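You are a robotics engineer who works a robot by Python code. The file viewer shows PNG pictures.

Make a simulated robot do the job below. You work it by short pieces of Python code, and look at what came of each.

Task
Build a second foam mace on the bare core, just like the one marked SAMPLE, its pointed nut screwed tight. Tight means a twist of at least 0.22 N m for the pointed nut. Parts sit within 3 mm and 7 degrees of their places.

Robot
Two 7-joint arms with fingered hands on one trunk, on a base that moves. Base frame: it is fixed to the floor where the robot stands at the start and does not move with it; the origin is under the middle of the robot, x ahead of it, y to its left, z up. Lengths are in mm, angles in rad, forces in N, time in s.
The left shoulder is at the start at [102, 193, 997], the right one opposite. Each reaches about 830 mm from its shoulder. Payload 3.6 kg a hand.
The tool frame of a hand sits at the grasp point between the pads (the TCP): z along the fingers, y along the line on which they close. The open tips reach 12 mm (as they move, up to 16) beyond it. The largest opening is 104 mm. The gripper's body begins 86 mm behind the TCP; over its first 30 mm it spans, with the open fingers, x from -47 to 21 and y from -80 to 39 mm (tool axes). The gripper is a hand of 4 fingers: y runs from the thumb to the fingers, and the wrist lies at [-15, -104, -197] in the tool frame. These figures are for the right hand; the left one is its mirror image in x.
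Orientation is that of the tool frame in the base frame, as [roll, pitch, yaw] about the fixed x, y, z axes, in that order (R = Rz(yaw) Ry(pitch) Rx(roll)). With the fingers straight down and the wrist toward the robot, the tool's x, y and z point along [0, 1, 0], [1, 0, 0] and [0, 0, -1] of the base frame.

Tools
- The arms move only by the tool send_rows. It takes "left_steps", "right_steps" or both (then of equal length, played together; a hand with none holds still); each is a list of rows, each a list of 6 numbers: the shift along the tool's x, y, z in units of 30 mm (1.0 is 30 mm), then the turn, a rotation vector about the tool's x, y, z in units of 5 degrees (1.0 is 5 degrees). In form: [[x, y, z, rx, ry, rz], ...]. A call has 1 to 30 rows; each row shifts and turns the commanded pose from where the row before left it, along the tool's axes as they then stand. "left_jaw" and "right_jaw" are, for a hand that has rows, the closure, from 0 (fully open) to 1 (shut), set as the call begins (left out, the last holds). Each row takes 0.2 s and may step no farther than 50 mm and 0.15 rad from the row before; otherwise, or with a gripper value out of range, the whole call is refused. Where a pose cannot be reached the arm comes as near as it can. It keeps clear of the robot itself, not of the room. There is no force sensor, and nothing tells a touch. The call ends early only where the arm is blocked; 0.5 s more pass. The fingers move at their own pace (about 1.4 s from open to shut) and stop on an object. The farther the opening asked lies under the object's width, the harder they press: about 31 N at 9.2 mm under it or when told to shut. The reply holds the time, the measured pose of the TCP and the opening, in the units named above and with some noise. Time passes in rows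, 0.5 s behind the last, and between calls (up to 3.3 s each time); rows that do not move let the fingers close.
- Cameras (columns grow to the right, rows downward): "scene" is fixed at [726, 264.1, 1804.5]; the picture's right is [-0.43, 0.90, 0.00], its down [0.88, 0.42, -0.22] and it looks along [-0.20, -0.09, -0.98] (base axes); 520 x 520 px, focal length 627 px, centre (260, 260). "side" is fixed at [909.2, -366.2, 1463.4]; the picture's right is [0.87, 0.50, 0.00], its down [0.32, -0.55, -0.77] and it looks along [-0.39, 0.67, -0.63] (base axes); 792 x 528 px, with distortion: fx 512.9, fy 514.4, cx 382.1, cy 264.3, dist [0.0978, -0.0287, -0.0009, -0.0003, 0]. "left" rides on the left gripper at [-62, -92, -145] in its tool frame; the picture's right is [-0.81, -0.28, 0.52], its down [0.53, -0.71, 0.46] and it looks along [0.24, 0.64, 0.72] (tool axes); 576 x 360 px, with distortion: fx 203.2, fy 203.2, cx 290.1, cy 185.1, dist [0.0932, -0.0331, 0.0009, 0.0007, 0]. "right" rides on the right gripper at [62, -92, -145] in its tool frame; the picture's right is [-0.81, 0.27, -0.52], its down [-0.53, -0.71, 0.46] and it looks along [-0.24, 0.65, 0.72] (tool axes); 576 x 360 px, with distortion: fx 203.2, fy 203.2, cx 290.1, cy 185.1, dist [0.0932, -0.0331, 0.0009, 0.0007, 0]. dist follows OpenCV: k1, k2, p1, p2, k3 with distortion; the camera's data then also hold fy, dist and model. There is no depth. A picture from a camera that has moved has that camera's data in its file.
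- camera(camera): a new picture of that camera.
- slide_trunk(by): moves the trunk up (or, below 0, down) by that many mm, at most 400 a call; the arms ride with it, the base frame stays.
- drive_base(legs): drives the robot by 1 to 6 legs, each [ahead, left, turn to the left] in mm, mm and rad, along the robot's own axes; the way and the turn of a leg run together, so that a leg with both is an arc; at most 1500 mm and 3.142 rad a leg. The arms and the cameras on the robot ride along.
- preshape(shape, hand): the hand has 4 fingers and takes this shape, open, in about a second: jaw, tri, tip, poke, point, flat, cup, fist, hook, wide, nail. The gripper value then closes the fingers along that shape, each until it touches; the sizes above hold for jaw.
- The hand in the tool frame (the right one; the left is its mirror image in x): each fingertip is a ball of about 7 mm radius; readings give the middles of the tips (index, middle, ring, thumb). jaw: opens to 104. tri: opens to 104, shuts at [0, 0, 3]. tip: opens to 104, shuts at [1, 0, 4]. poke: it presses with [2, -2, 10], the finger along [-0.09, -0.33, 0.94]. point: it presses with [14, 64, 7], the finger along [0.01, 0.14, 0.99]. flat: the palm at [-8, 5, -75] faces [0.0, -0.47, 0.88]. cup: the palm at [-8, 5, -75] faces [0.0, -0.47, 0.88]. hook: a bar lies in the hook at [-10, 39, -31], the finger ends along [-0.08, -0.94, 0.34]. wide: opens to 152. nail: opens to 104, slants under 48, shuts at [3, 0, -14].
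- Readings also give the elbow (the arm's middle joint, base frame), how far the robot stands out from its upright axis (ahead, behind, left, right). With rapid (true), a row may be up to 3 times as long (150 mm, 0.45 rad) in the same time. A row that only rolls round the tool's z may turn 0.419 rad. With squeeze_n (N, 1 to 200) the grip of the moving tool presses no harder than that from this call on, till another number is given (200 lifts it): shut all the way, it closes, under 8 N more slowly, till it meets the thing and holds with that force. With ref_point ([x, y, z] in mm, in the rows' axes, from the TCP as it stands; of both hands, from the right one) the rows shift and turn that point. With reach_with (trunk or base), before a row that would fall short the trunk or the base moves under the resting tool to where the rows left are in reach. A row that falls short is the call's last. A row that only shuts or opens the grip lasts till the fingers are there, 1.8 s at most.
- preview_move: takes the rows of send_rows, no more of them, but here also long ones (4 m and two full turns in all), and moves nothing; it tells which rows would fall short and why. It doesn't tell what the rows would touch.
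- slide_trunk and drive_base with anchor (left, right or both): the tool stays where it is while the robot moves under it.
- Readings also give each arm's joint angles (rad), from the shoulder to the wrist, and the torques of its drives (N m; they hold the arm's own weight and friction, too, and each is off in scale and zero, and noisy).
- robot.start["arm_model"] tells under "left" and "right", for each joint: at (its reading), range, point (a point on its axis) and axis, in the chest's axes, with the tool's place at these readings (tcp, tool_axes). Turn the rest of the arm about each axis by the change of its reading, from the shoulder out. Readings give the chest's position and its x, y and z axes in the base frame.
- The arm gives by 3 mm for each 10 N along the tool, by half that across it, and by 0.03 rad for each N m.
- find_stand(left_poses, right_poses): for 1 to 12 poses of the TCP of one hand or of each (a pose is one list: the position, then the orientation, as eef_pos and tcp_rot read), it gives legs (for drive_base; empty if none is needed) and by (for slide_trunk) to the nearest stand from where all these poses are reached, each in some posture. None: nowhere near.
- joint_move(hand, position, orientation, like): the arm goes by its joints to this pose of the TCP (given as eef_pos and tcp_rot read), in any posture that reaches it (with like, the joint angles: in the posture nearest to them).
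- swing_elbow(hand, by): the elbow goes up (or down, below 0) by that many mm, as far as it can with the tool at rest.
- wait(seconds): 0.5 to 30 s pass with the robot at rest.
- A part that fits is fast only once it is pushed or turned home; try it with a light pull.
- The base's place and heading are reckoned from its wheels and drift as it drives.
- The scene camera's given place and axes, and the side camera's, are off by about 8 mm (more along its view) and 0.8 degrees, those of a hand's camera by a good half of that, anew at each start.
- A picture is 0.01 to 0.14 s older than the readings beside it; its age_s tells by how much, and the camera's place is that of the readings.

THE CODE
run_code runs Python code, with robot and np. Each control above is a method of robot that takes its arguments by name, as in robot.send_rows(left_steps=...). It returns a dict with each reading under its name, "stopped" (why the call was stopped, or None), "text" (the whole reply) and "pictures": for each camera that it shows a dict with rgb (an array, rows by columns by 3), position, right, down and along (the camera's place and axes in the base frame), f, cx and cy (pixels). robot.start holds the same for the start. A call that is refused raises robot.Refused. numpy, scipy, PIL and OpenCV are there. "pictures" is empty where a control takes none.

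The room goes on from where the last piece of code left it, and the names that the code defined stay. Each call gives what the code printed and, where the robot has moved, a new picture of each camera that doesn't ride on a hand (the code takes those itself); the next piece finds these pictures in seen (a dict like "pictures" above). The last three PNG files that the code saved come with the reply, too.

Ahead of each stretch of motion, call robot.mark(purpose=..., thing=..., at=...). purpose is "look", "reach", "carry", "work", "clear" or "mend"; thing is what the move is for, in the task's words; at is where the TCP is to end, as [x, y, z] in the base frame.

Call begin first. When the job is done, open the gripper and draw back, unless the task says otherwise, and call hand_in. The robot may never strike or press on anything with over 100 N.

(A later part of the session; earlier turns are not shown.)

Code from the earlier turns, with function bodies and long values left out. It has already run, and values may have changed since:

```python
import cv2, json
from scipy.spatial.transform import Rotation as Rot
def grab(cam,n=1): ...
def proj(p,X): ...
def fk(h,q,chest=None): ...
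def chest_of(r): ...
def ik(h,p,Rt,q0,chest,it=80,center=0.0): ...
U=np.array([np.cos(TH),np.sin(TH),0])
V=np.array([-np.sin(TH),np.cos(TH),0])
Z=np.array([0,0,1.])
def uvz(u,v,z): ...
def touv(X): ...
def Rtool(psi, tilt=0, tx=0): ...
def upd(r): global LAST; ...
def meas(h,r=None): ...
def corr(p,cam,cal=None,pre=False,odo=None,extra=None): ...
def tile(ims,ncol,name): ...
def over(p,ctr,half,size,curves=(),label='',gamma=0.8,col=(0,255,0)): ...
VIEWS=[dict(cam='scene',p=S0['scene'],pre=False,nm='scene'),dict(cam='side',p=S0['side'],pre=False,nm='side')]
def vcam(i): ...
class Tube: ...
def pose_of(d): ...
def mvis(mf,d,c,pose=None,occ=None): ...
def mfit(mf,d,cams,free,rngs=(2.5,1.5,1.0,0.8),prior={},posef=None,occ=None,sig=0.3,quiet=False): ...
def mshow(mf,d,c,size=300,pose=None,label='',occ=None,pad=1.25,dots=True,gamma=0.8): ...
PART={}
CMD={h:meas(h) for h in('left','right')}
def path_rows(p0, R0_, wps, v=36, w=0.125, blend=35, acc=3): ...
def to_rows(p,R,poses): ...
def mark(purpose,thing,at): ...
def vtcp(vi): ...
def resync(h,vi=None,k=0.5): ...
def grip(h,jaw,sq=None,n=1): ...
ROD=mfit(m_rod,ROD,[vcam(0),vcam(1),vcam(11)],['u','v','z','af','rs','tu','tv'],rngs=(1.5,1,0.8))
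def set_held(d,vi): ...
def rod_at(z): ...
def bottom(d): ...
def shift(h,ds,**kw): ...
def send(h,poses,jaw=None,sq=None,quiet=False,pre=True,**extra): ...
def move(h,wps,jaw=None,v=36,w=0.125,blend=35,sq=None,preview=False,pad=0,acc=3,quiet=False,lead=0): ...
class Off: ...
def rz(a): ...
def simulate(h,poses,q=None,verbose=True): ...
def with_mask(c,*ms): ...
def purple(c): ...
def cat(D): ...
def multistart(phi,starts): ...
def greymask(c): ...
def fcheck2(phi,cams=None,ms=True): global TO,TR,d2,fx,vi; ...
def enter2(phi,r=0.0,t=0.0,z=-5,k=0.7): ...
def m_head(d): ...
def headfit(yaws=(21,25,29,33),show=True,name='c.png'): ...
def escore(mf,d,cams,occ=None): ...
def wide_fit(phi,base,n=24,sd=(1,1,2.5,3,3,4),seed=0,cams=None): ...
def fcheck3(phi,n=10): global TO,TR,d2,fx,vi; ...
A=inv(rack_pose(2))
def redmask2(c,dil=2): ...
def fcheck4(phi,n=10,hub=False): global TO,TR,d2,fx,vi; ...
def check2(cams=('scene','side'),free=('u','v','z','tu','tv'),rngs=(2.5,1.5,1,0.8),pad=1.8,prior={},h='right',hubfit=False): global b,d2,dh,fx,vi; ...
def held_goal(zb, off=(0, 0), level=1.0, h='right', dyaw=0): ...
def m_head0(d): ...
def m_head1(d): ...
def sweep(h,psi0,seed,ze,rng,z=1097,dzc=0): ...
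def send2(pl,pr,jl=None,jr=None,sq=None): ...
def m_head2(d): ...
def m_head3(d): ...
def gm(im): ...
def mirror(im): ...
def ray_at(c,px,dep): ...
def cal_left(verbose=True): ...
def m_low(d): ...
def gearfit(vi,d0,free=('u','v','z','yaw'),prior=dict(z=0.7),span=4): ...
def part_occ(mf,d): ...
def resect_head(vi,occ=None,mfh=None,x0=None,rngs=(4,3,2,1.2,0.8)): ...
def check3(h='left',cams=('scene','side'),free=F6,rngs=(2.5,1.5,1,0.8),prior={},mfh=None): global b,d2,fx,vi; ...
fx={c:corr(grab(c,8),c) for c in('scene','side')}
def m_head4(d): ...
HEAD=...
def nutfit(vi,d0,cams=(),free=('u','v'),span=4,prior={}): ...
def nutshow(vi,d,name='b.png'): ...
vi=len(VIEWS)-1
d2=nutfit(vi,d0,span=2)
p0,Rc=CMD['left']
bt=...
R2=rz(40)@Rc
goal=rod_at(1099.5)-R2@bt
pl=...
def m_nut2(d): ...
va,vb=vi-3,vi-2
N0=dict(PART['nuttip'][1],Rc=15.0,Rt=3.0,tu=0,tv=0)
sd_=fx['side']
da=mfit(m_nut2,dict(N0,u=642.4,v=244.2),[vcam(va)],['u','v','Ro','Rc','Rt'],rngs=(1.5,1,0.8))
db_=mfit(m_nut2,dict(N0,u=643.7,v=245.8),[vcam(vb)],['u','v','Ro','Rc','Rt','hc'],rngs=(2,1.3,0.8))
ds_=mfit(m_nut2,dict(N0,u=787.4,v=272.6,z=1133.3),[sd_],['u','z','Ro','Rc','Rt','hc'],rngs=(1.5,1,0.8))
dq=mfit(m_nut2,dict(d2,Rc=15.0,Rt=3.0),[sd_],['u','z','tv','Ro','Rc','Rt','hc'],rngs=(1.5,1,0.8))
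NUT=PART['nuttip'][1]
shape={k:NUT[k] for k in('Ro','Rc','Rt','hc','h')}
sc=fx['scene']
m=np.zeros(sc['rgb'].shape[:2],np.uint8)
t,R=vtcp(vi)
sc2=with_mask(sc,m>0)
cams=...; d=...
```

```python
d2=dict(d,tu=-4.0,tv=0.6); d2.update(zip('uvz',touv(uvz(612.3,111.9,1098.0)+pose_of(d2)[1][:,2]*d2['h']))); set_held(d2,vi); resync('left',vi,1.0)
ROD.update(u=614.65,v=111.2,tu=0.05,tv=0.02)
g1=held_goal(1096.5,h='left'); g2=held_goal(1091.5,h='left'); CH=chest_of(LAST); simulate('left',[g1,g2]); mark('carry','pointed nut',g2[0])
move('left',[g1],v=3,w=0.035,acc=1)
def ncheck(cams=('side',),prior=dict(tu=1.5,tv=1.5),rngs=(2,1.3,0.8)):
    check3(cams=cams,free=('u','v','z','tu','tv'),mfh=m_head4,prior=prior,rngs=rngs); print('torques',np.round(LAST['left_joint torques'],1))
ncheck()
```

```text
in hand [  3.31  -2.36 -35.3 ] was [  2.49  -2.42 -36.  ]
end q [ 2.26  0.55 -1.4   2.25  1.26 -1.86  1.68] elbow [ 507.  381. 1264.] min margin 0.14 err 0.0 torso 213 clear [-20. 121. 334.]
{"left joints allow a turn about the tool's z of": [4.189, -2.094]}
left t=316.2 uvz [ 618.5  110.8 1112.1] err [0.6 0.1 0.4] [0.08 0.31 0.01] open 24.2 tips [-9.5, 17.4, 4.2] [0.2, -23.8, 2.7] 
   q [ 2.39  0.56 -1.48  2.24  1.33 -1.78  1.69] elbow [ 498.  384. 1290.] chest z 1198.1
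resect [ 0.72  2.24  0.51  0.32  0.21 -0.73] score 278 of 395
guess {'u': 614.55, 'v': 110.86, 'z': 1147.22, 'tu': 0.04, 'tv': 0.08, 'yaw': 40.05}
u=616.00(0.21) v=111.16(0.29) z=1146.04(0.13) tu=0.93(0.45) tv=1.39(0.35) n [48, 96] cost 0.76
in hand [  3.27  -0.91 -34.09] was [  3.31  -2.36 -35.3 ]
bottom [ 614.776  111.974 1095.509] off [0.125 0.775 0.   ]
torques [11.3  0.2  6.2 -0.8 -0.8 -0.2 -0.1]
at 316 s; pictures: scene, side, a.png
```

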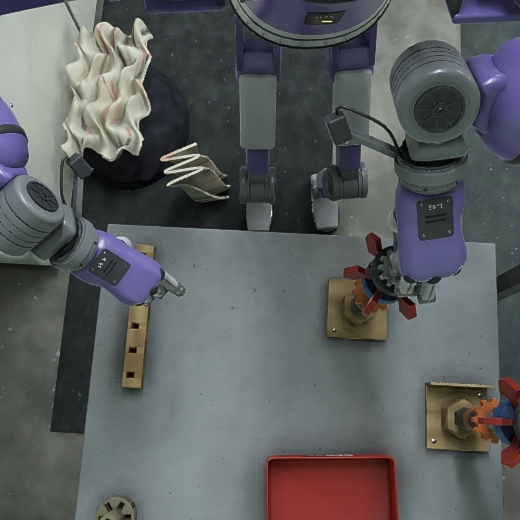

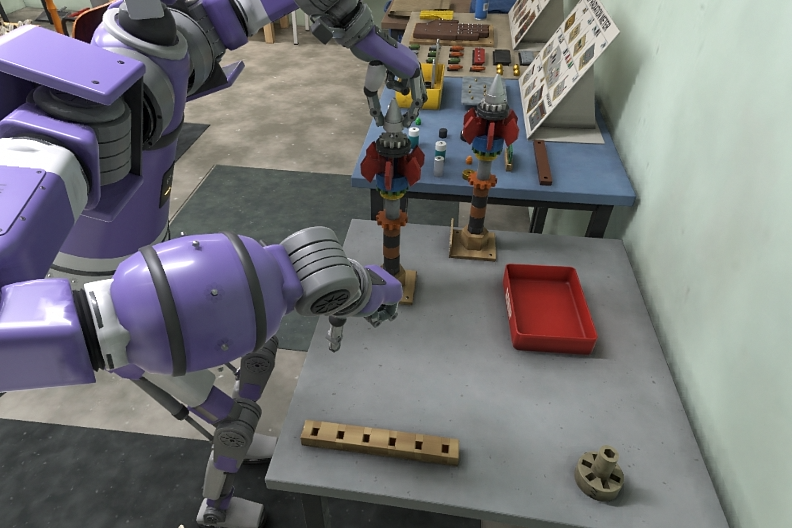

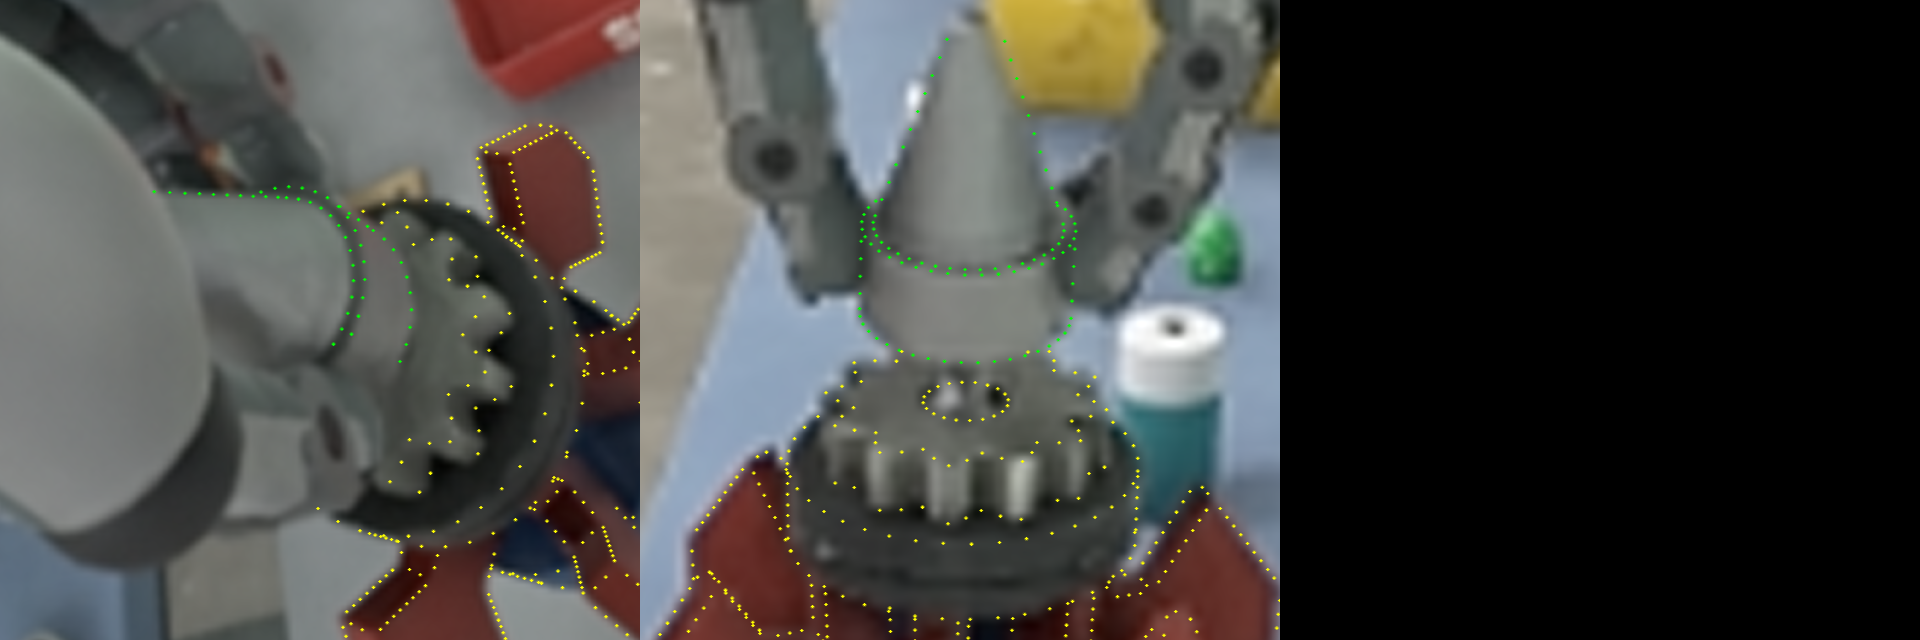

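```python
g=held_goal(1090.5,off=(0,0.2),level=0.5,h='left'); g0=held_goal(1094.8,off=(0,0.2),level=0.5,h='left'); mark('carry','pointed nut',g[0])
move('left',[g0,g],v=1.6,w=0.02,acc=1,blend=0.5); ncheck()
```

```text
{"left joints allow a turn about the tool's z of": [4.189, -1.92]}
left t=317.2 uvz [ 617.7  111.2 1107.4] err [0.2 1.2 0.5] [-0.01  0.19 -0.03] open 24.2 tips [-9.5, 17.4, 4.2] [0.2, -23.8, 2.7] 
   q [ 2.41  0.57 -1.54  2.26  1.32 -1.73  1.72] elbow [ 491.  381. 1297.] chest z 1199.4
resect [ 1.11  2.23 -0.66  0.8   0.19 -0.44] score 276 of 404
guess {'u': 614.77, 'v': 111.27, 'z': 1141.56, 'tu': 0.47, 'tv': 0.86, 'yaw': 40.11}
u=614.05(0.20) v=110.96(0.28) z=1142.77(0.13) tu=0.20(0.44) tv=0.78(0.33) n [46, 98] cost 0.73
in hand [  3.16  -1.64 -35.33] was [  3.27  -0.91 -34.09]
bottom [ 613.356  111.137 1092.222] off [-1.293 -0.065  0.   ]
torques [11.   1.   6.  -0.4 -0.9 -0.   0. ]
at 317 s; pictures: scene, side, a.png
```

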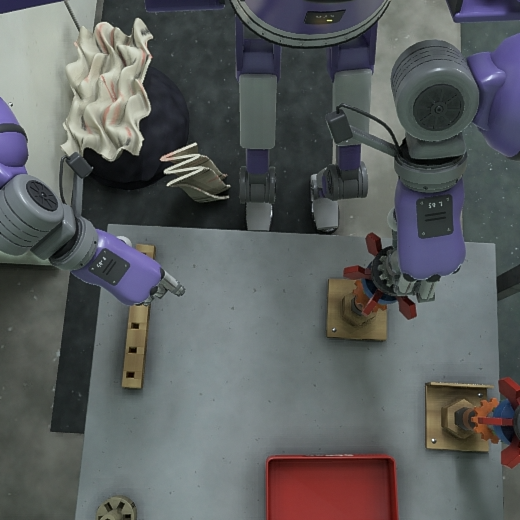

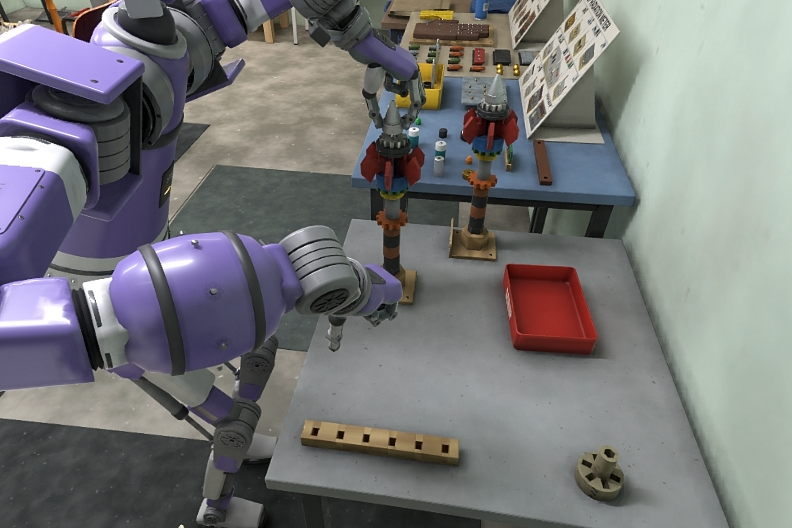

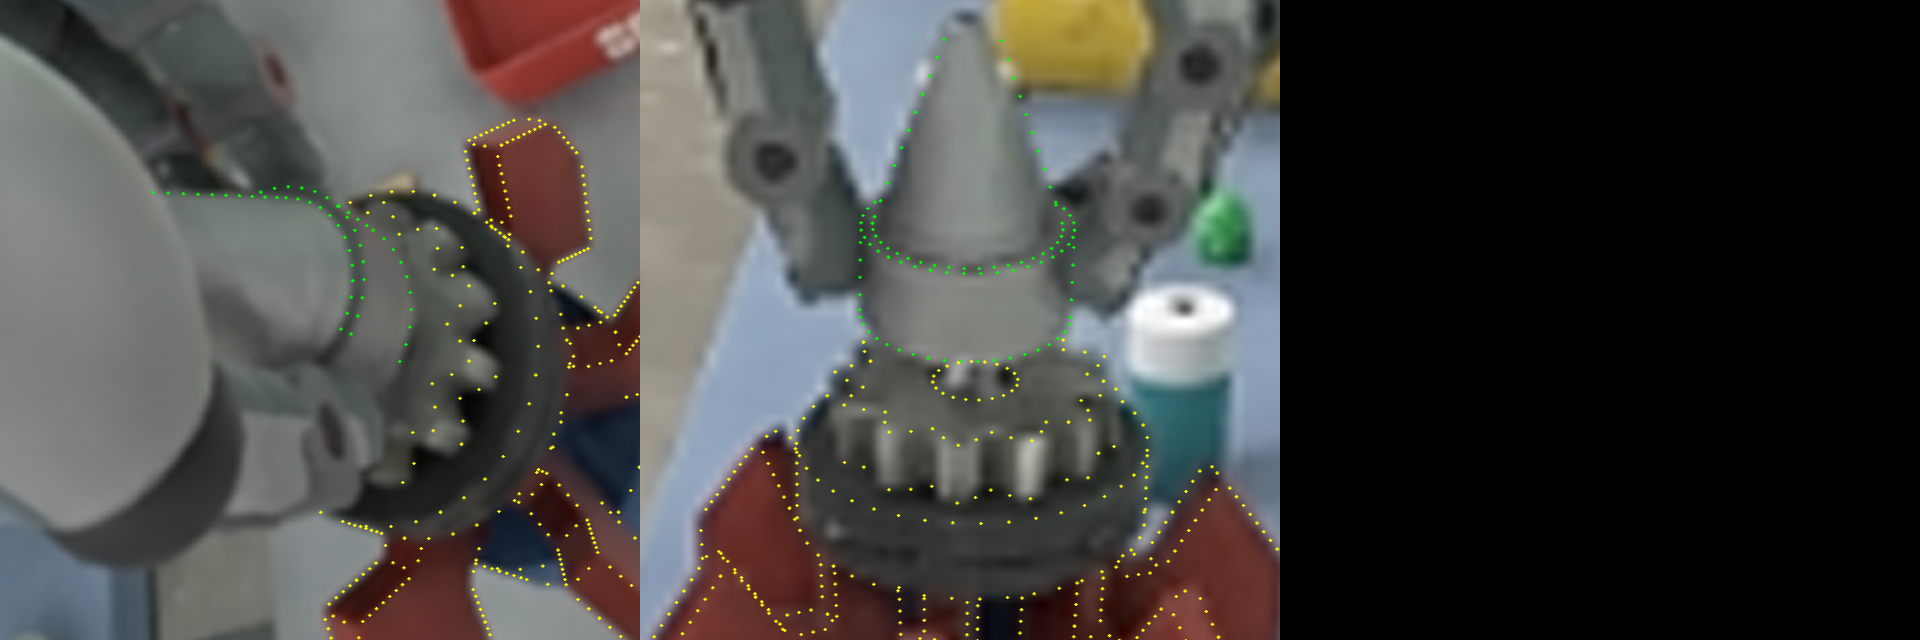

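```python
g0=held_goal(1092.0,off=(0,0),level=0.5,h='left'); g=held_goal(1089.0,off=(0,0),level=0.5,h='left')
move('left',[g0,g],v=1.3,w=0.02,acc=1,blend=0.5); ncheck()
```

```text
{"left joints allow a turn about the tool's z of": [4.363, -1.92]}
left t=318.2 uvz [ 620.   111.2 1104.8] err [2.  0.8 0.6] [ 0.05 -0.05 -0.05] open 24.2 tips [-9.5, 17.4, 4.2] [0.2, -23.8, 2.7] 
   q [ 2.4   0.57 -1.54  2.26  1.3  -1.73  1.72] elbow [ 496.  384. 1295.] chest z 1199.4
resect [ 0.13  2.64 -1.63  1.27 -0.28  0.15] score 265 of 394
guess {'u': 614.94, 'v': 111.03, 'z': 1139.25, 'tu': 0.16, 'tv': 0.25, 'yaw': 40.09}
u=615.35(0.20) v=111.70(0.26) z=1138.86(0.13) tu=-0.61(0.40) tv=0.44(0.34) n [47, 97] cost 0.67
in hand [  3.73  -1.14 -34.89] was [  3.16  -1.64 -35.33]
bottom [ 614.958  111.162 1088.308] off [ 0.31  -0.043  0.   ]
torques [11.2  0.2  5.9 -0.2 -1.  -0.1  0. ]
at 318 s; pictures: scene, side, a.png
```

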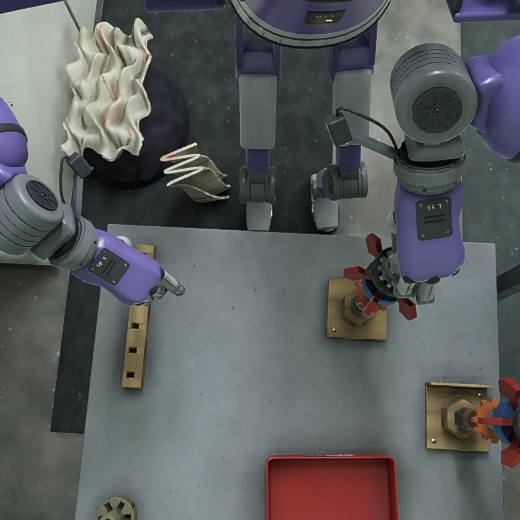

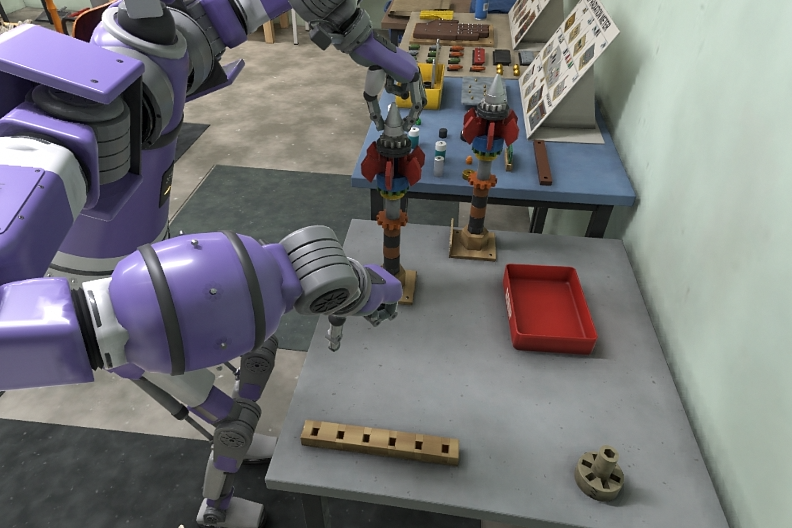

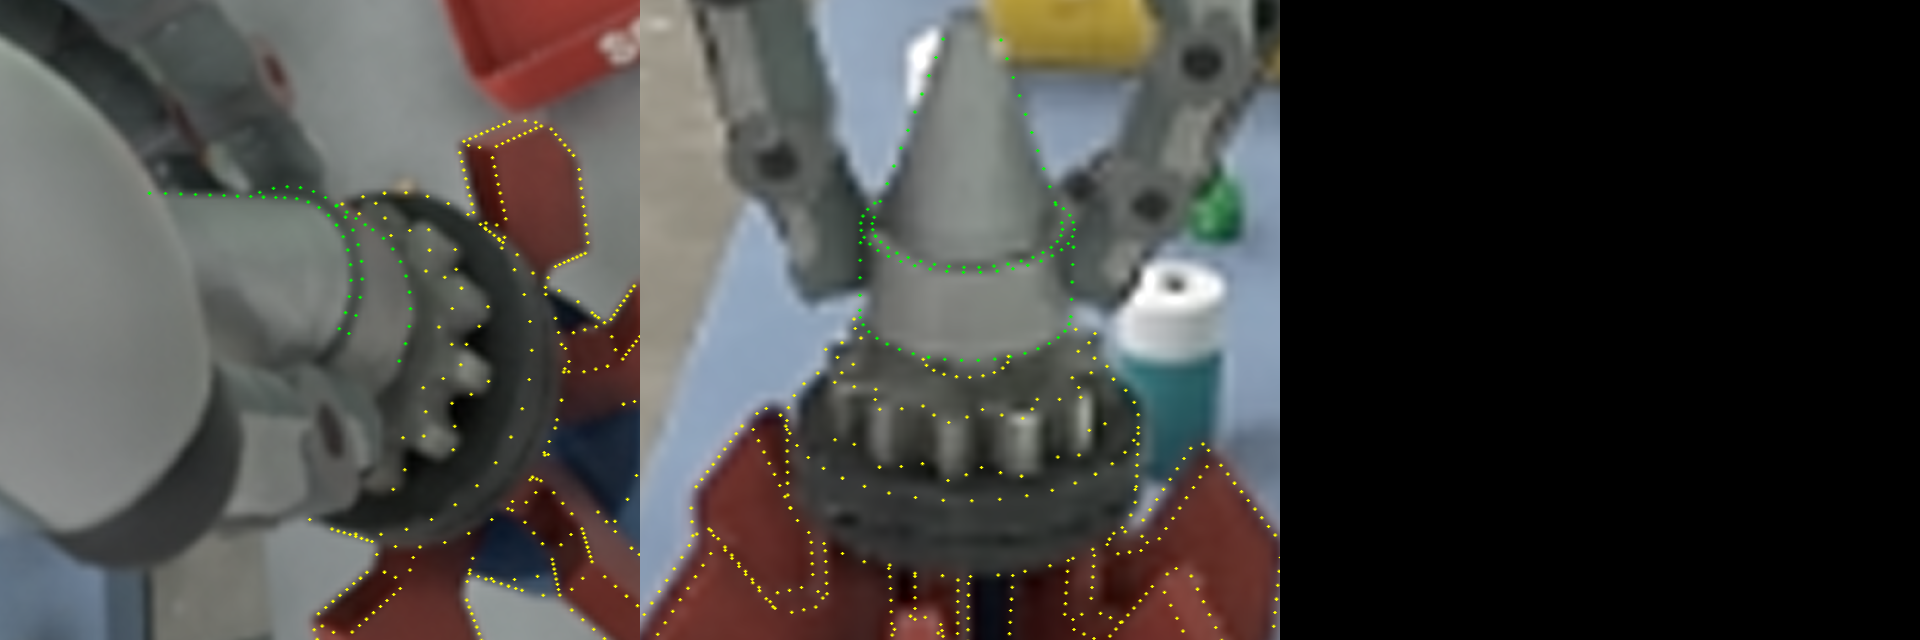

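```python
g=held_goal(1084.8,off=(0,0),level=0.3,h='left'); move('left',[g],v=1.3,w=0.02,acc=1); ncheck()
```

```text
{"left joints allow a turn about the tool's z of": [4.363, -1.92]}
left t=319.0 uvz [ 618.6  113.1 1101.2] err [0.8 2.8 0.8] [-0.16  0.4  -0.14] open 24.2 tips [-9.5, 17.4, 4.2] [0.2, -23.8, 2.7] 
   q [ 2.4   0.57 -1.55  2.27  1.3  -1.73  1.73] elbow [ 495.  386. 1293.] chest z 1199.4
resect [ 0.93  2.3  -0.65  0.14  0.02 -1.25] score 268 of 397
guess {'u': 614.94, 'v': 111.7, 'z': 1136.36, 'tu': -0.59, 'tv': 0.56, 'yaw': 40.07}
u=615.85(0.21) v=112.99(0.27) z=1136.15(0.14) tu=-2.17(0.42) tv=1.65(0.36) n [46, 96] cost 0.83
in hand [  4.82  -0.03 -34.57] was [  3.73  -1.14 -34.89]
bottom [ 614.396  111.072 1085.65 ] off [-0.251 -0.135  0.   ]
torques [10.1  0.4  5.7 -0.  -1.  -0.   0. ]
at 319 s; pictures: scene, side, a.png
```

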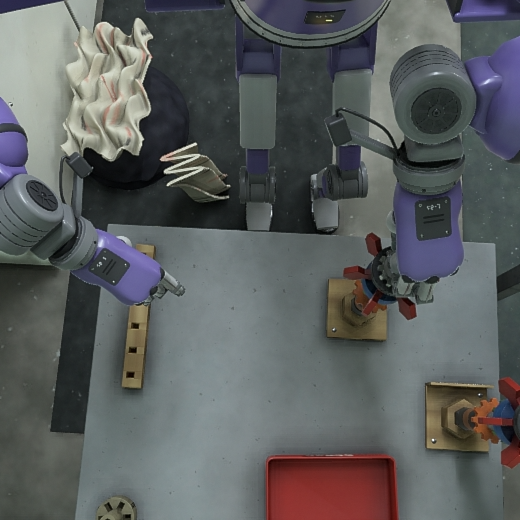

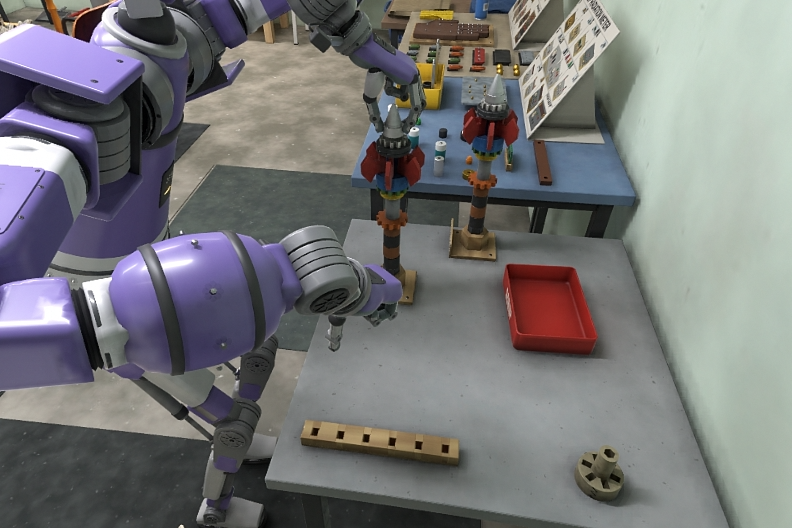

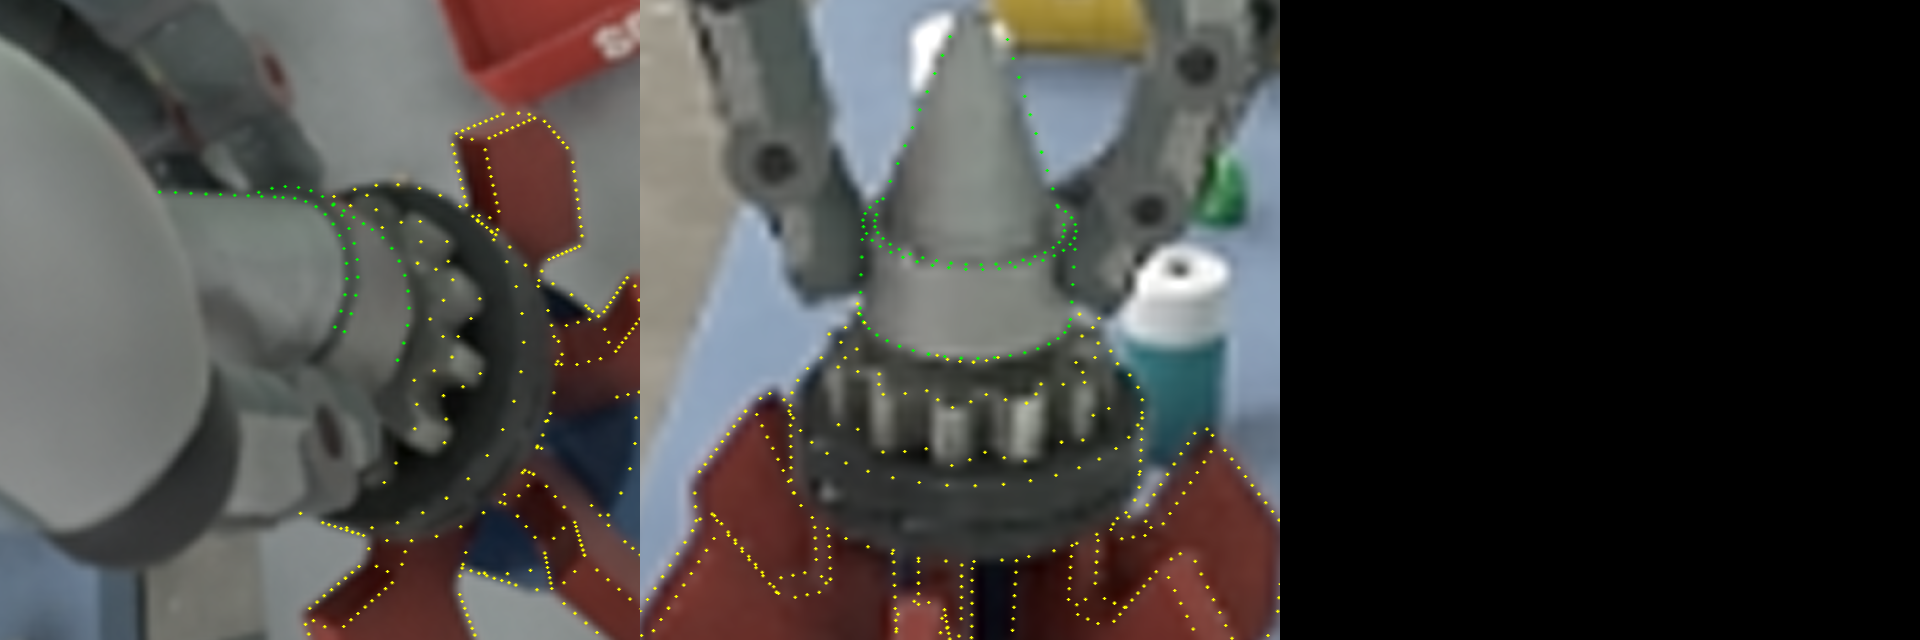

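```python
LOG=[]
def logit(tag):
    s=corr(grab('side',8),'side'); LOG.append(dict(tag=tag,side=s,vi=vi,tq=np.array(LAST['left_joint torques']),tcp=meas('left'),q=np.array(LAST['left_joint angles'])))
def patch_shift(A,B,ctr,r,S=4):
    x,y=int(round(ctr[0])),int(round(ctr[1])); rx,ry=(r,r) if np.isscalar(r) else r; up=8
    f=lambda im,m:cv2.resize(im[y-ry-m:y+ry+m+1,x-rx-m:x+rx+m+1].astype(np.float32),None,fx=up,fy=up,interpolation=cv2.INTER_CUBIC)
    C=cv2.matchTemplate(f(B,S),f(A,0),cv2.TM_CCOEFF_NORMED); j,i=np.unravel_index(C.argmax(),C.shape); return np.array([i/up-S,j/up-S]),C.max()
logit('1085.6')
shift('left',[-Z*2.2],v=1.1,acc=1); ncheck(); logit('press')
A,B=LOG[-2]['side'],LOG[-1]['side']; mmpx=np.linalg.norm(proj(A,uvz(614.6,111,1100))[0]-proj(A,uvz(614.6,111,1101))[0])
for nm,X,r in(('nut',uvz(614.6,105,1105),(5,7)),('cone tip',uvz(614.6,111,1128),(4,4)),('thumb',uvz(580,105,1122),(5,7)),('finger',uvz(648,105,1116),(5,7)),('gear',uvz(614.6,88,1074),(9,3))):
    s,c_=patch_shift(A['rgb'],B['rgb'],proj(A,X)[0],r); print(nm,'dx px %.2f dz mm %.2f'%(s[0],-s[1]/mmpx),'%.2f'%c_)
print('hand cam nut shift',patch_shift(VIEWS[LOG[-2]['vi']]['p']['rgb'],VIEWS[vi]['p']['rgb'],proj(vcam(vi),bottom(d2)+Z*18)[0]+[6,-3],(14,14)))
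```

```text
{"left joints allow a turn about the tool's z of": [4.363, -1.92]}
left t=319.5 uvz [ 618.3  113.1 1100.9] err [0.7 2.8 1.7] [-0.14  0.01 -0.  ] open 24.2 tips [-9.5, 17.4, 4.2] [0.2, -23.8, 2.7] 
   q [ 2.4   0.57 -1.55  2.27  1.3  -1.73  1.73] elbow [ 495.  386. 1293.] chest z 1199.5
resect [ 0.95  2.15 -0.49  0.1   0.05 -1.45] score 270 of 384
guess {'u': 615.81, 'v': 112.92, 'z': 1135.84, 'tu': -2.22, 'tv': 1.64, 'yaw': 40.1}
u=615.83(0.23) v=113.11(0.29) z=1136.05(0.14) tu=-2.36(0.44) tv=1.64(0.40) n [47, 96] cost 0.75
in hand [  5.02   0.04 -34.77] was [  4.82  -0.03 -34.57]
bottom [ 614.386  111.031 1085.56 ] off [-0.262 -0.177  0.   ]
torques [ 9.8 -0.3  4.9 -0.2 -0.5 -0.1 -0.1]
Traceback (most recent call last):
  File "code194", line 10, in <module>
    A,B=LOG[-2]['side'],LOG[-1]['side']; mmpx=np.linalg.norm(proj(A,uvz(614.6,111,1100))[0]-proj(A,uvz(614.6,111,1101))[0])
        ~~~~~~~^^^^^^^^
KeyError: 'side'
at 320 s; pictures: scene, side, a.png
```

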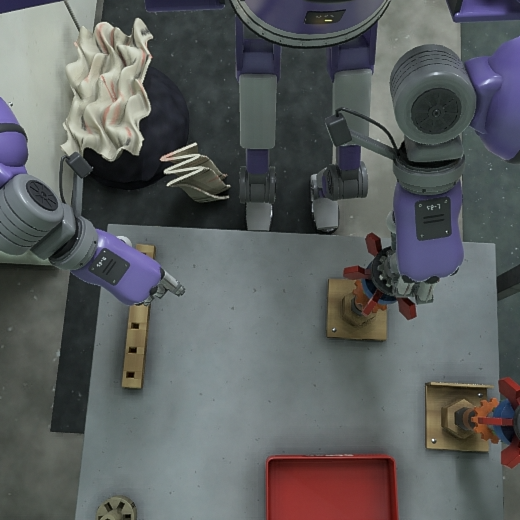

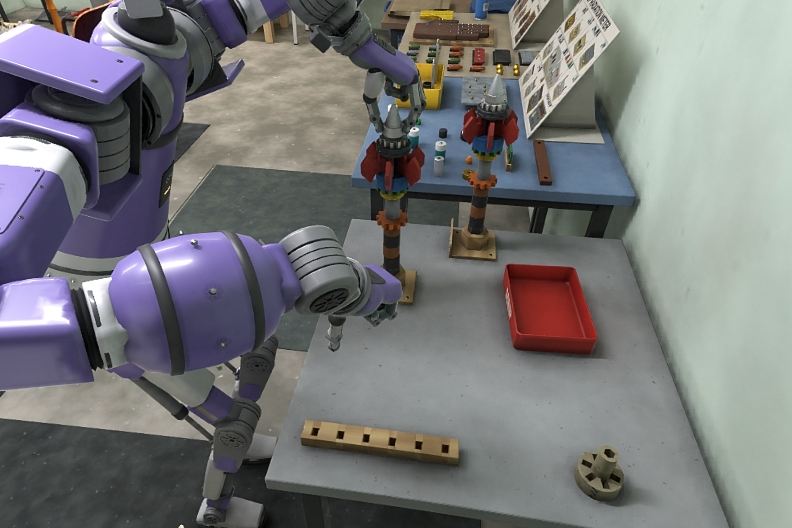

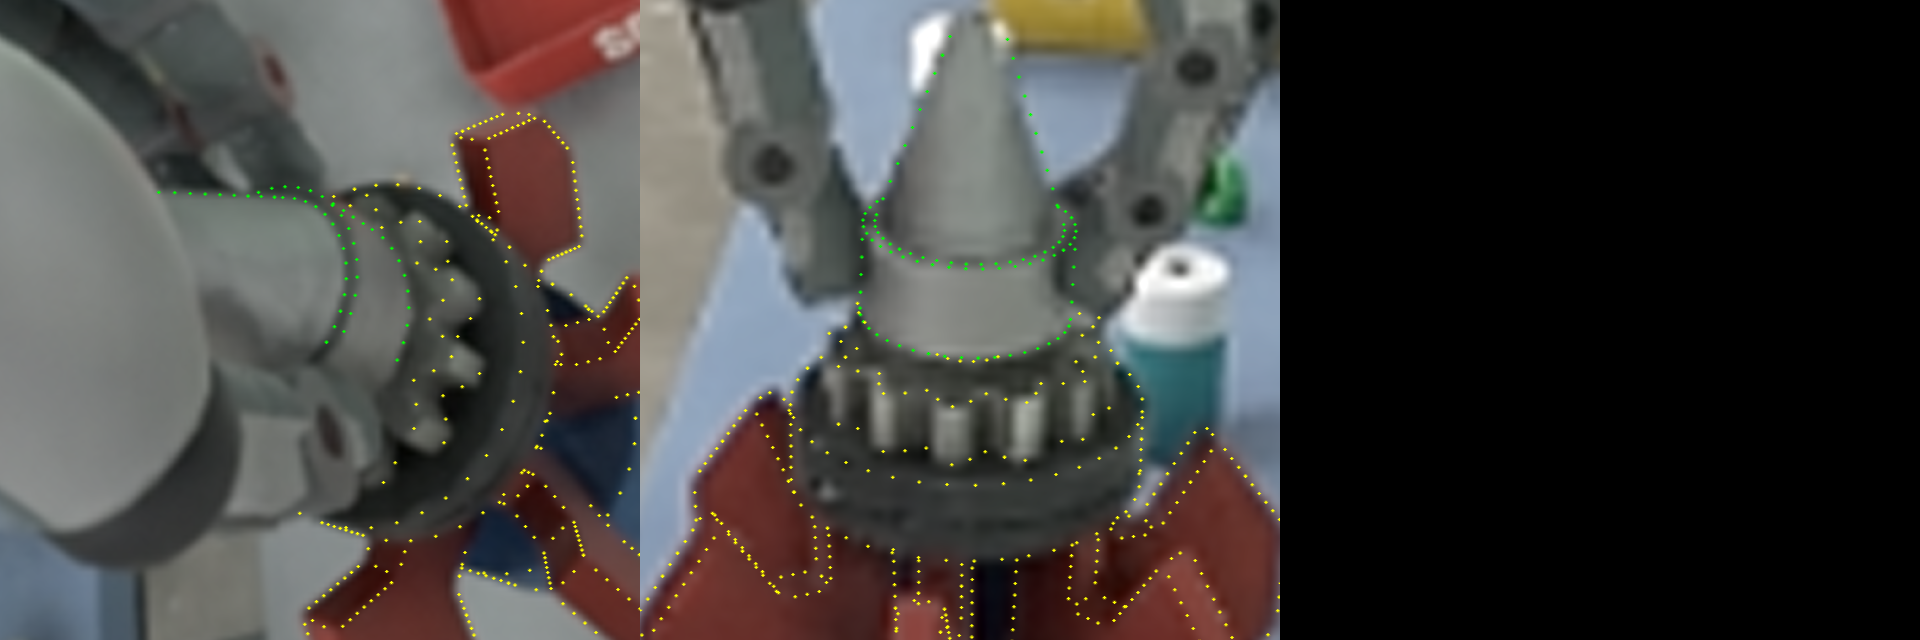

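```python
NLOG=[x for x in LOG if 'side' in x]; LOG=[x for x in LOG if 'side' not in x]
def logit(tag):
    s=corr(grab('side',8),'side'); NLOG.append(dict(tag=tag,side=s,vi=vi,tq=np.array(LAST['left_joint torques']),tcp=meas('left'),q=np.array(LAST['left_joint angles'])))
def arc(deg,dz=0,step=8.2,ctr=None,h='left',acc=2):
    p0,R0_=CMD[h]; c=rod_at(1090) if ctr is None else ctr; n=1
    while True:
        k=np.arange(n); sp=np.minimum(1,np.minimum((k+1)/acc,(n-k)/acc))
        if sp.sum()*step>=abs(deg)-1e-6: break
        n+=1
    s=np.cumsum(sp)/sp.sum()
    return [(c+rz(deg*x)@(p0-c)+Z*dz*x,rz(deg*x)@R0_) for x in s]
CH=chest_of(LAST); pl=arc(-160,dz=0); simulate('left',pl); print(len(pl))
mark('work','pointed nut',pl[-1][0]); send('left',pl); ncheck(); logit('stroke1')
```

```text
end q [ 2.06  0.5  -1.28  1.51  2.29 -1.83 -1.49] elbow [ 525.  367. 1207.] min margin 0.17 err 0.0 torso 381 clear [-26.  83. 328.]
21
{"left joints allow a turn about the tool's z of": [1.571, -4.887]}
left t=324.3 uvz [ 612.7  111.1 1100.7] err [ 1.2 -0.  -0.4] [ 0.11 -0.24 -0.17] open 24.7 tips [-9.5, 17.4, 4.2] [0.0, -22.6, 2.4] 
   q [ 2.05  0.5  -1.28  1.51  2.28 -1.83 -1.49] elbow [ 525.  365. 1211.] chest z 1199.6
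resect [ 2.14 -0.59  0.16  0.14  0.29 -0.12] score 51 of 55
guess {'u': 614.55, 'v': 109.29, 'z': 1135.11, 'tu': 2.87, 'tv': -0.94, 'yaw': -120.03}
u=613.14(0.28) v=101.76(0.43) z=1139.99(0.16) tu=3.00(0.91) tv=-1.02(0.45) n [5, 90] cost 0.68
in hand [ 11.08   5.18 -39.16] was [  5.02   0.04 -34.77]
bottom [ 614.037  104.403 1089.51 ] off [-0.611 -6.801  0.   ]
torques [12.8  0.   5.3  2.   0.2 -0.1 -0.1]
at 324 s; pictures: scene, side, a.png
```

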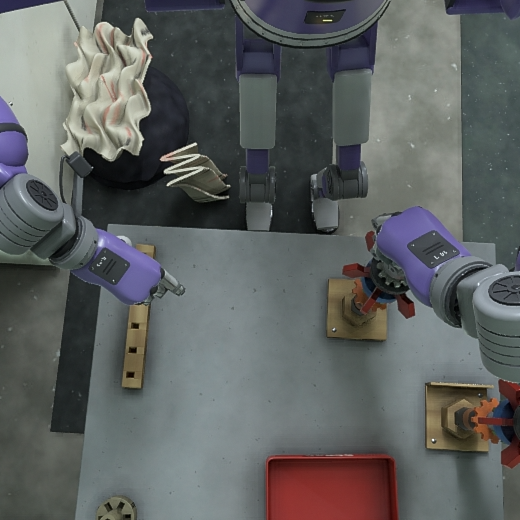

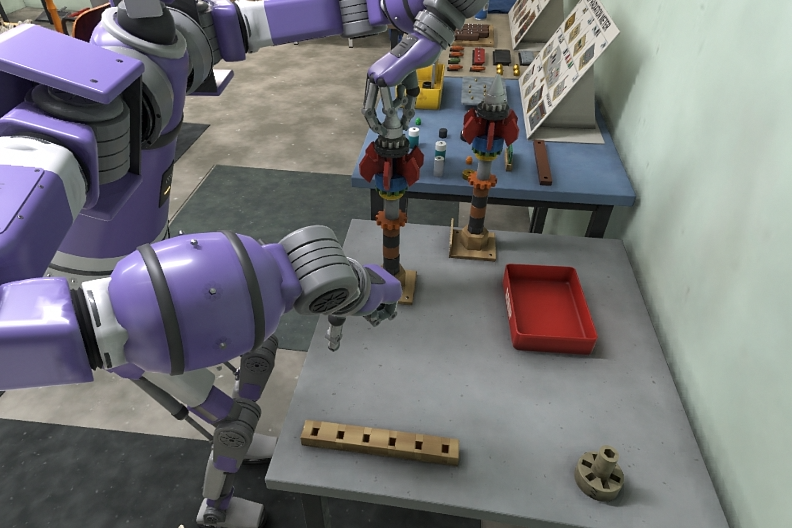

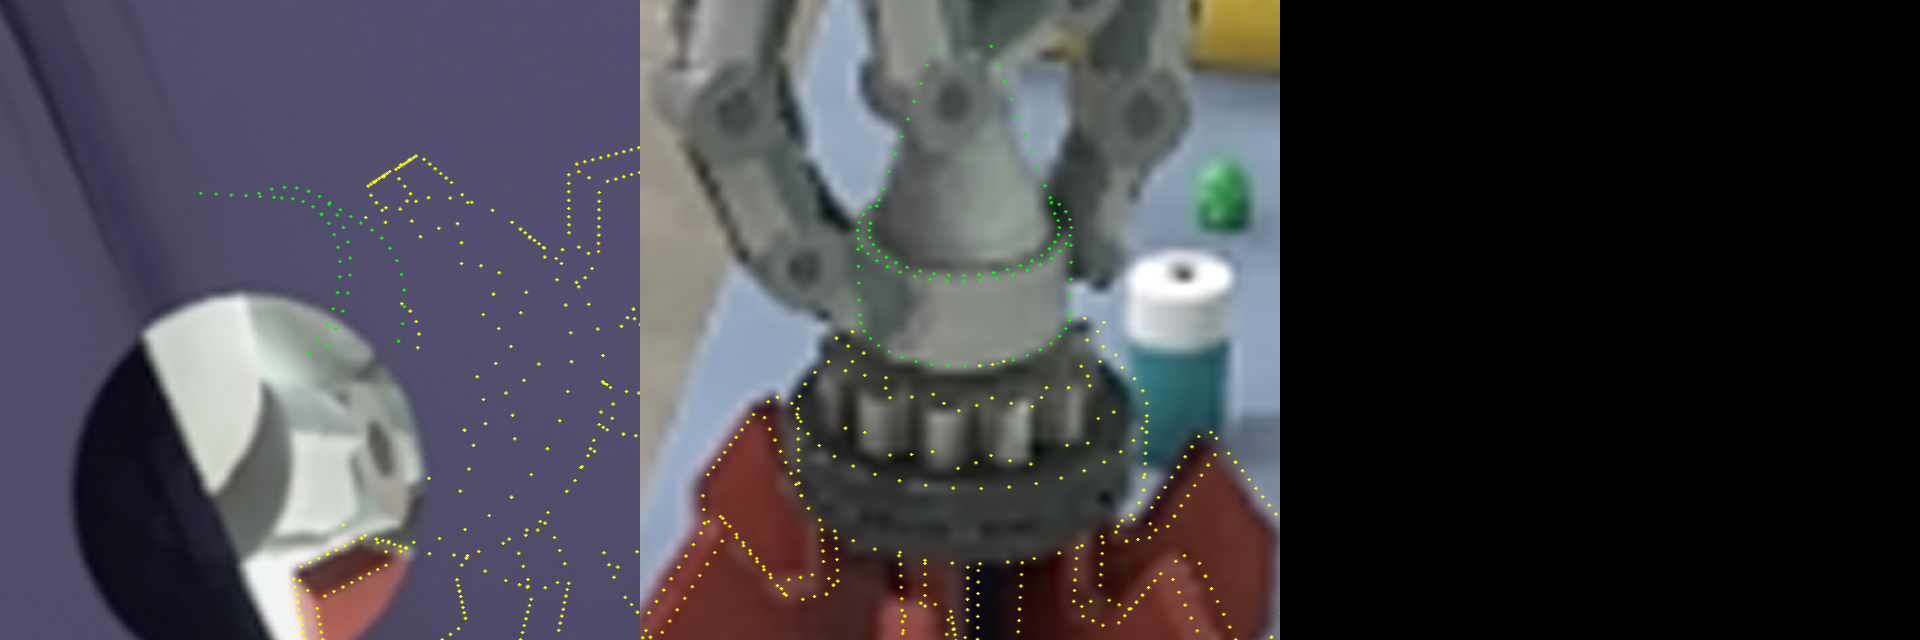

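```python
def m_top(d):
    return m_head4(d)+[Off(p,[d['nu'],0,d['zw']+d['gap']+NUT['h']]) for p in m_nut2(NUT)[:1]]
def gapfit(c,gap0,show=None,quiet=False):
    c=dict(c,mask=purple(c)); d=dict(HEAD,gap=gap0,nu=0)
    d=mfit(m_head4,d,[c],['u','v','yaw'],rngs=(2,1.3,0.8),quiet=True); d=mfit(m_head4,d,[c],['u','v','yaw','yw','zw'],rngs=(1,0.8),quiet=True,prior=dict(zw=0.5))
    def m_n(e): return [Off(p,[e['nu'],0,e['zw']+e['gap']+NUT['h']]) for p in m_nut2(NUT)[:1]]
    t,R=pose_of(d)
    def occ(Xw,c_): X=(Xw-t); return np.abs(X@U)>10
    d=mfit(m_n,d,[c],['gap'],rngs=(1.5,1,0.8),occ=occ,quiet=True)
    if not quiet: print('u %.2f v %.2f hub yaw %.1f gear yaw %.1f gear top %.2f gap %.2f nut bottom %.2f'%(d['u'],d['v'],d['yaw'],d['yaw']+d['yw']-30,d['z']+d['zw'],d['gap'],d['z']+d['zw']+d['gap']))
    if show is not None:
        x=mvis(m_top,d,c); show.append(over(c,proj(c,t+Z*18)[0],42*c['f']/np.linalg.norm(c['position']-t),640,[x[2][x[4]]],gamma=0.75))
    return d
sh=[]
for L_ in NLOG: gapfit(L_['side'],5,sh)
tile(sh,3,'a.png')
CH=chest_of(LAST); q=np.array(LAST['left_joint angles']); P0=meas('left')[0]
for psi in range(-150,21,15):
    q,e,a=ik('left',P0,Rtool(psi),q,CH,it=20); x,R,P,A=fk('left',q,CH); cam=x+R@np.array([-62,-92,-145.]); ax=P[3]-P[5]; s=(cam-P[5])@ax/(ax@ax)
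    print(psi,q.round(2),'cam along forearm %.0f off axis %.0f'%(s*np.linalg.norm(ax),np.linalg.norm(cam-P[5]-s*ax)))
```

```text
u 614.83 v 111.31 hub yaw 26.7 gear yaw -2.6 gear top 1080.75 gap 5.39 nut bottom 1086.14
u 614.80 v 111.33 hub yaw 26.8 gear yaw -1.1 gear top 1080.66 gap 5.47 nut bottom 1086.13
u 612.77 v 110.38 hub yaw 25.9 gear yaw -3.3 gear top 1080.44 gap 5.12 nut bottom 1085.56
-150 [ 2.08  0.47 -1.3   1.5   2.27 -1.86 -1.46] cam along forearm 90 off axis 27
-135 [ 2.08  0.56 -1.3   1.58  2.26 -1.7  -1.26] cam along forearm 88 off axis 33
-120 [ 2.09  0.65 -1.31  1.68  2.23 -1.54 -1.04] cam along forearm 80 off axis 49
-105 [ 2.11  0.73 -1.33  1.8   2.16 -1.39 -0.8 ] cam along forearm 67 off axis 66
-90 [ 2.14  0.81 -1.37  1.91  2.06 -1.25 -0.53] cam along forearm 47 off axis 81
-75 [ 2.2   0.86 -1.42  2.03  1.93 -1.14 -0.21] cam along forearm 22 off axis 91
-60 [ 2.26  0.89 -1.47  2.13  1.75 -1.09  0.16] cam along forearm -6 off axis 94
-45 [ 2.33  0.89 -1.52  2.22  1.58 -1.11  0.54] cam along forearm -33 off axis 88
-30 [ 2.39  0.85 -1.56  2.28  1.43 -1.21  0.92] cam along forearm -56 off axis 75
-15 [ 2.43  0.78 -1.59  2.31  1.35 -1.35  1.26] cam along forearm -72 off axis 60
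0 [ 2.47  0.68 -1.62  2.31  1.34 -1.5   1.57] cam along forearm -79 off axis 51
15 [ 2.5   0.58 -1.64  2.27  1.38 -1.65  1.85] cam along forearm -76 off axis 54
at 324 s; pictures: a.png
```

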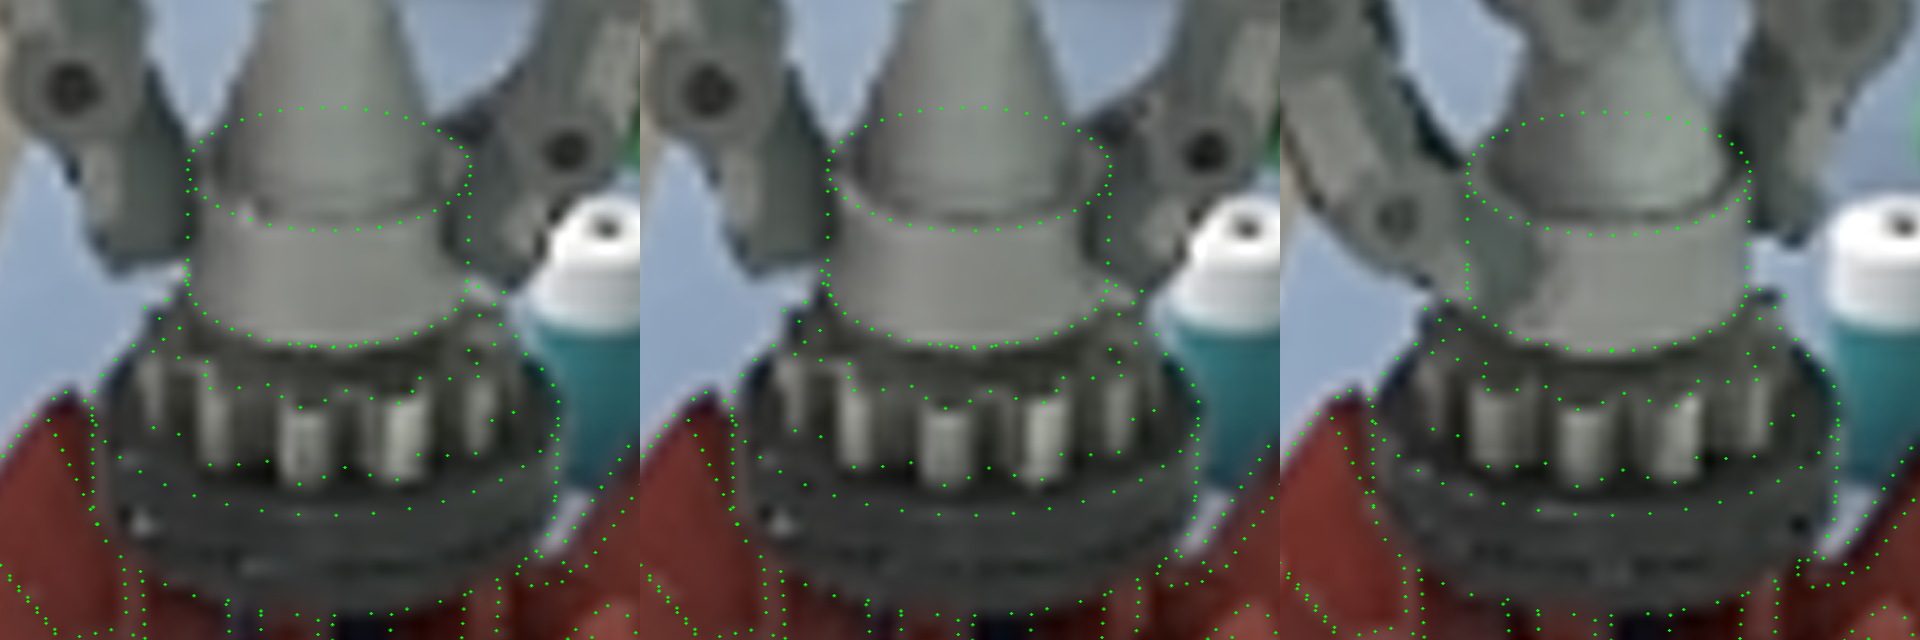

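```python
print(LAST['left_joint torques'],[ (x['tag'],x['tq'].tolist()) for x in NLOG])
mark('work','pointed nut',rod_at(1101)); grip('left',0.52)
p,R=meas('left'); dR=Rot.from_matrix(R@CMD['left'][1].T).as_rotvec(); print(np.degrees(dR).round(2))
CMD['left']=(p-uvz(1.0,1.2,0),Rot.from_rotvec(dR*0.5).as_matrix()@CMD['left'][1])
NC=np.array([-0.4,-1.8,0])
def nut_pose(psi,zb,off=(0,0)):
    R=Rtool(psi); return rod_at(zb+15.3)+uvz(off[0],off[1],0)-R@NC,R
p0,R0_=CMD['left']; ps=np.degrees(np.arctan2(R0_[:,1]@V,R0_[:,1]@U)); print(ps)
wps=[nut_pose(x,1085.6) for x in(-118,-80,-42,-5,30)]
pl=path_rows(p0,R0_,wps,w=0.145,acc=2,blend=1); CH=chest_of(LAST); print(len(pl)); simulate('left',pl)
try:
    rows=to_rows(p0,R0_,pl); print(np.round(rows[:6],2))
except Exception as e: print(e)
```

```text
[12.77, 0.04, 5.28, 1.99, 0.15, -0.08, -0.1] [('1085.6', [10.12, 0.44, 5.66, -0.01, -0.95, -0.05, 0.02]), ('press', [9.76, -0.33, 4.91, -0.21, -0.49, -0.13, -0.06]), ('stroke1', [12.77, 0.04, 5.28, 1.99, 0.15, -0.08, -0.1])]
left t=325.7 uvz [ 612.9  109.5 1097.4] err [ 0.9 -2.  -2.7] [ 0.02 -0.04 -0.16] open 49.7 tips [-9.5, 31.9, 3.6] [0.1, -33.9, 2.9] 
   q [ 2.05  0.5  -1.28  1.51  2.28 -1.83 -1.49] elbow [ 525.  368. 1204.] chest z 1199.6
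[ 0.03 -0.03 -0.16]
-150.04622474028474
23
end q [ 2.5   0.49 -1.65  2.2   1.44 -1.78  2.08] elbow [ 497.  361. 1321.] min margin 0.21 err 0.0 torso 214 clear [-29.  82. 325.]
[[ 0.   -0.01 -0.02  0.07 -0.06 -0.81]
 [ 0.   -0.02 -0.03  0.13 -0.13 -1.63]
 [ 0.01 -0.02 -0.03  0.13 -0.13 -1.63]
 [ 0.01 -0.02 -0.03  0.13 -0.13 -1.63]
 [ 0.01 -0.01 -0.01  0.06 -0.05 -1.63]
 [ 0.01 -0.    0.    0.    0.   -1.64]]
at 326 s; pictures: scene, side
```

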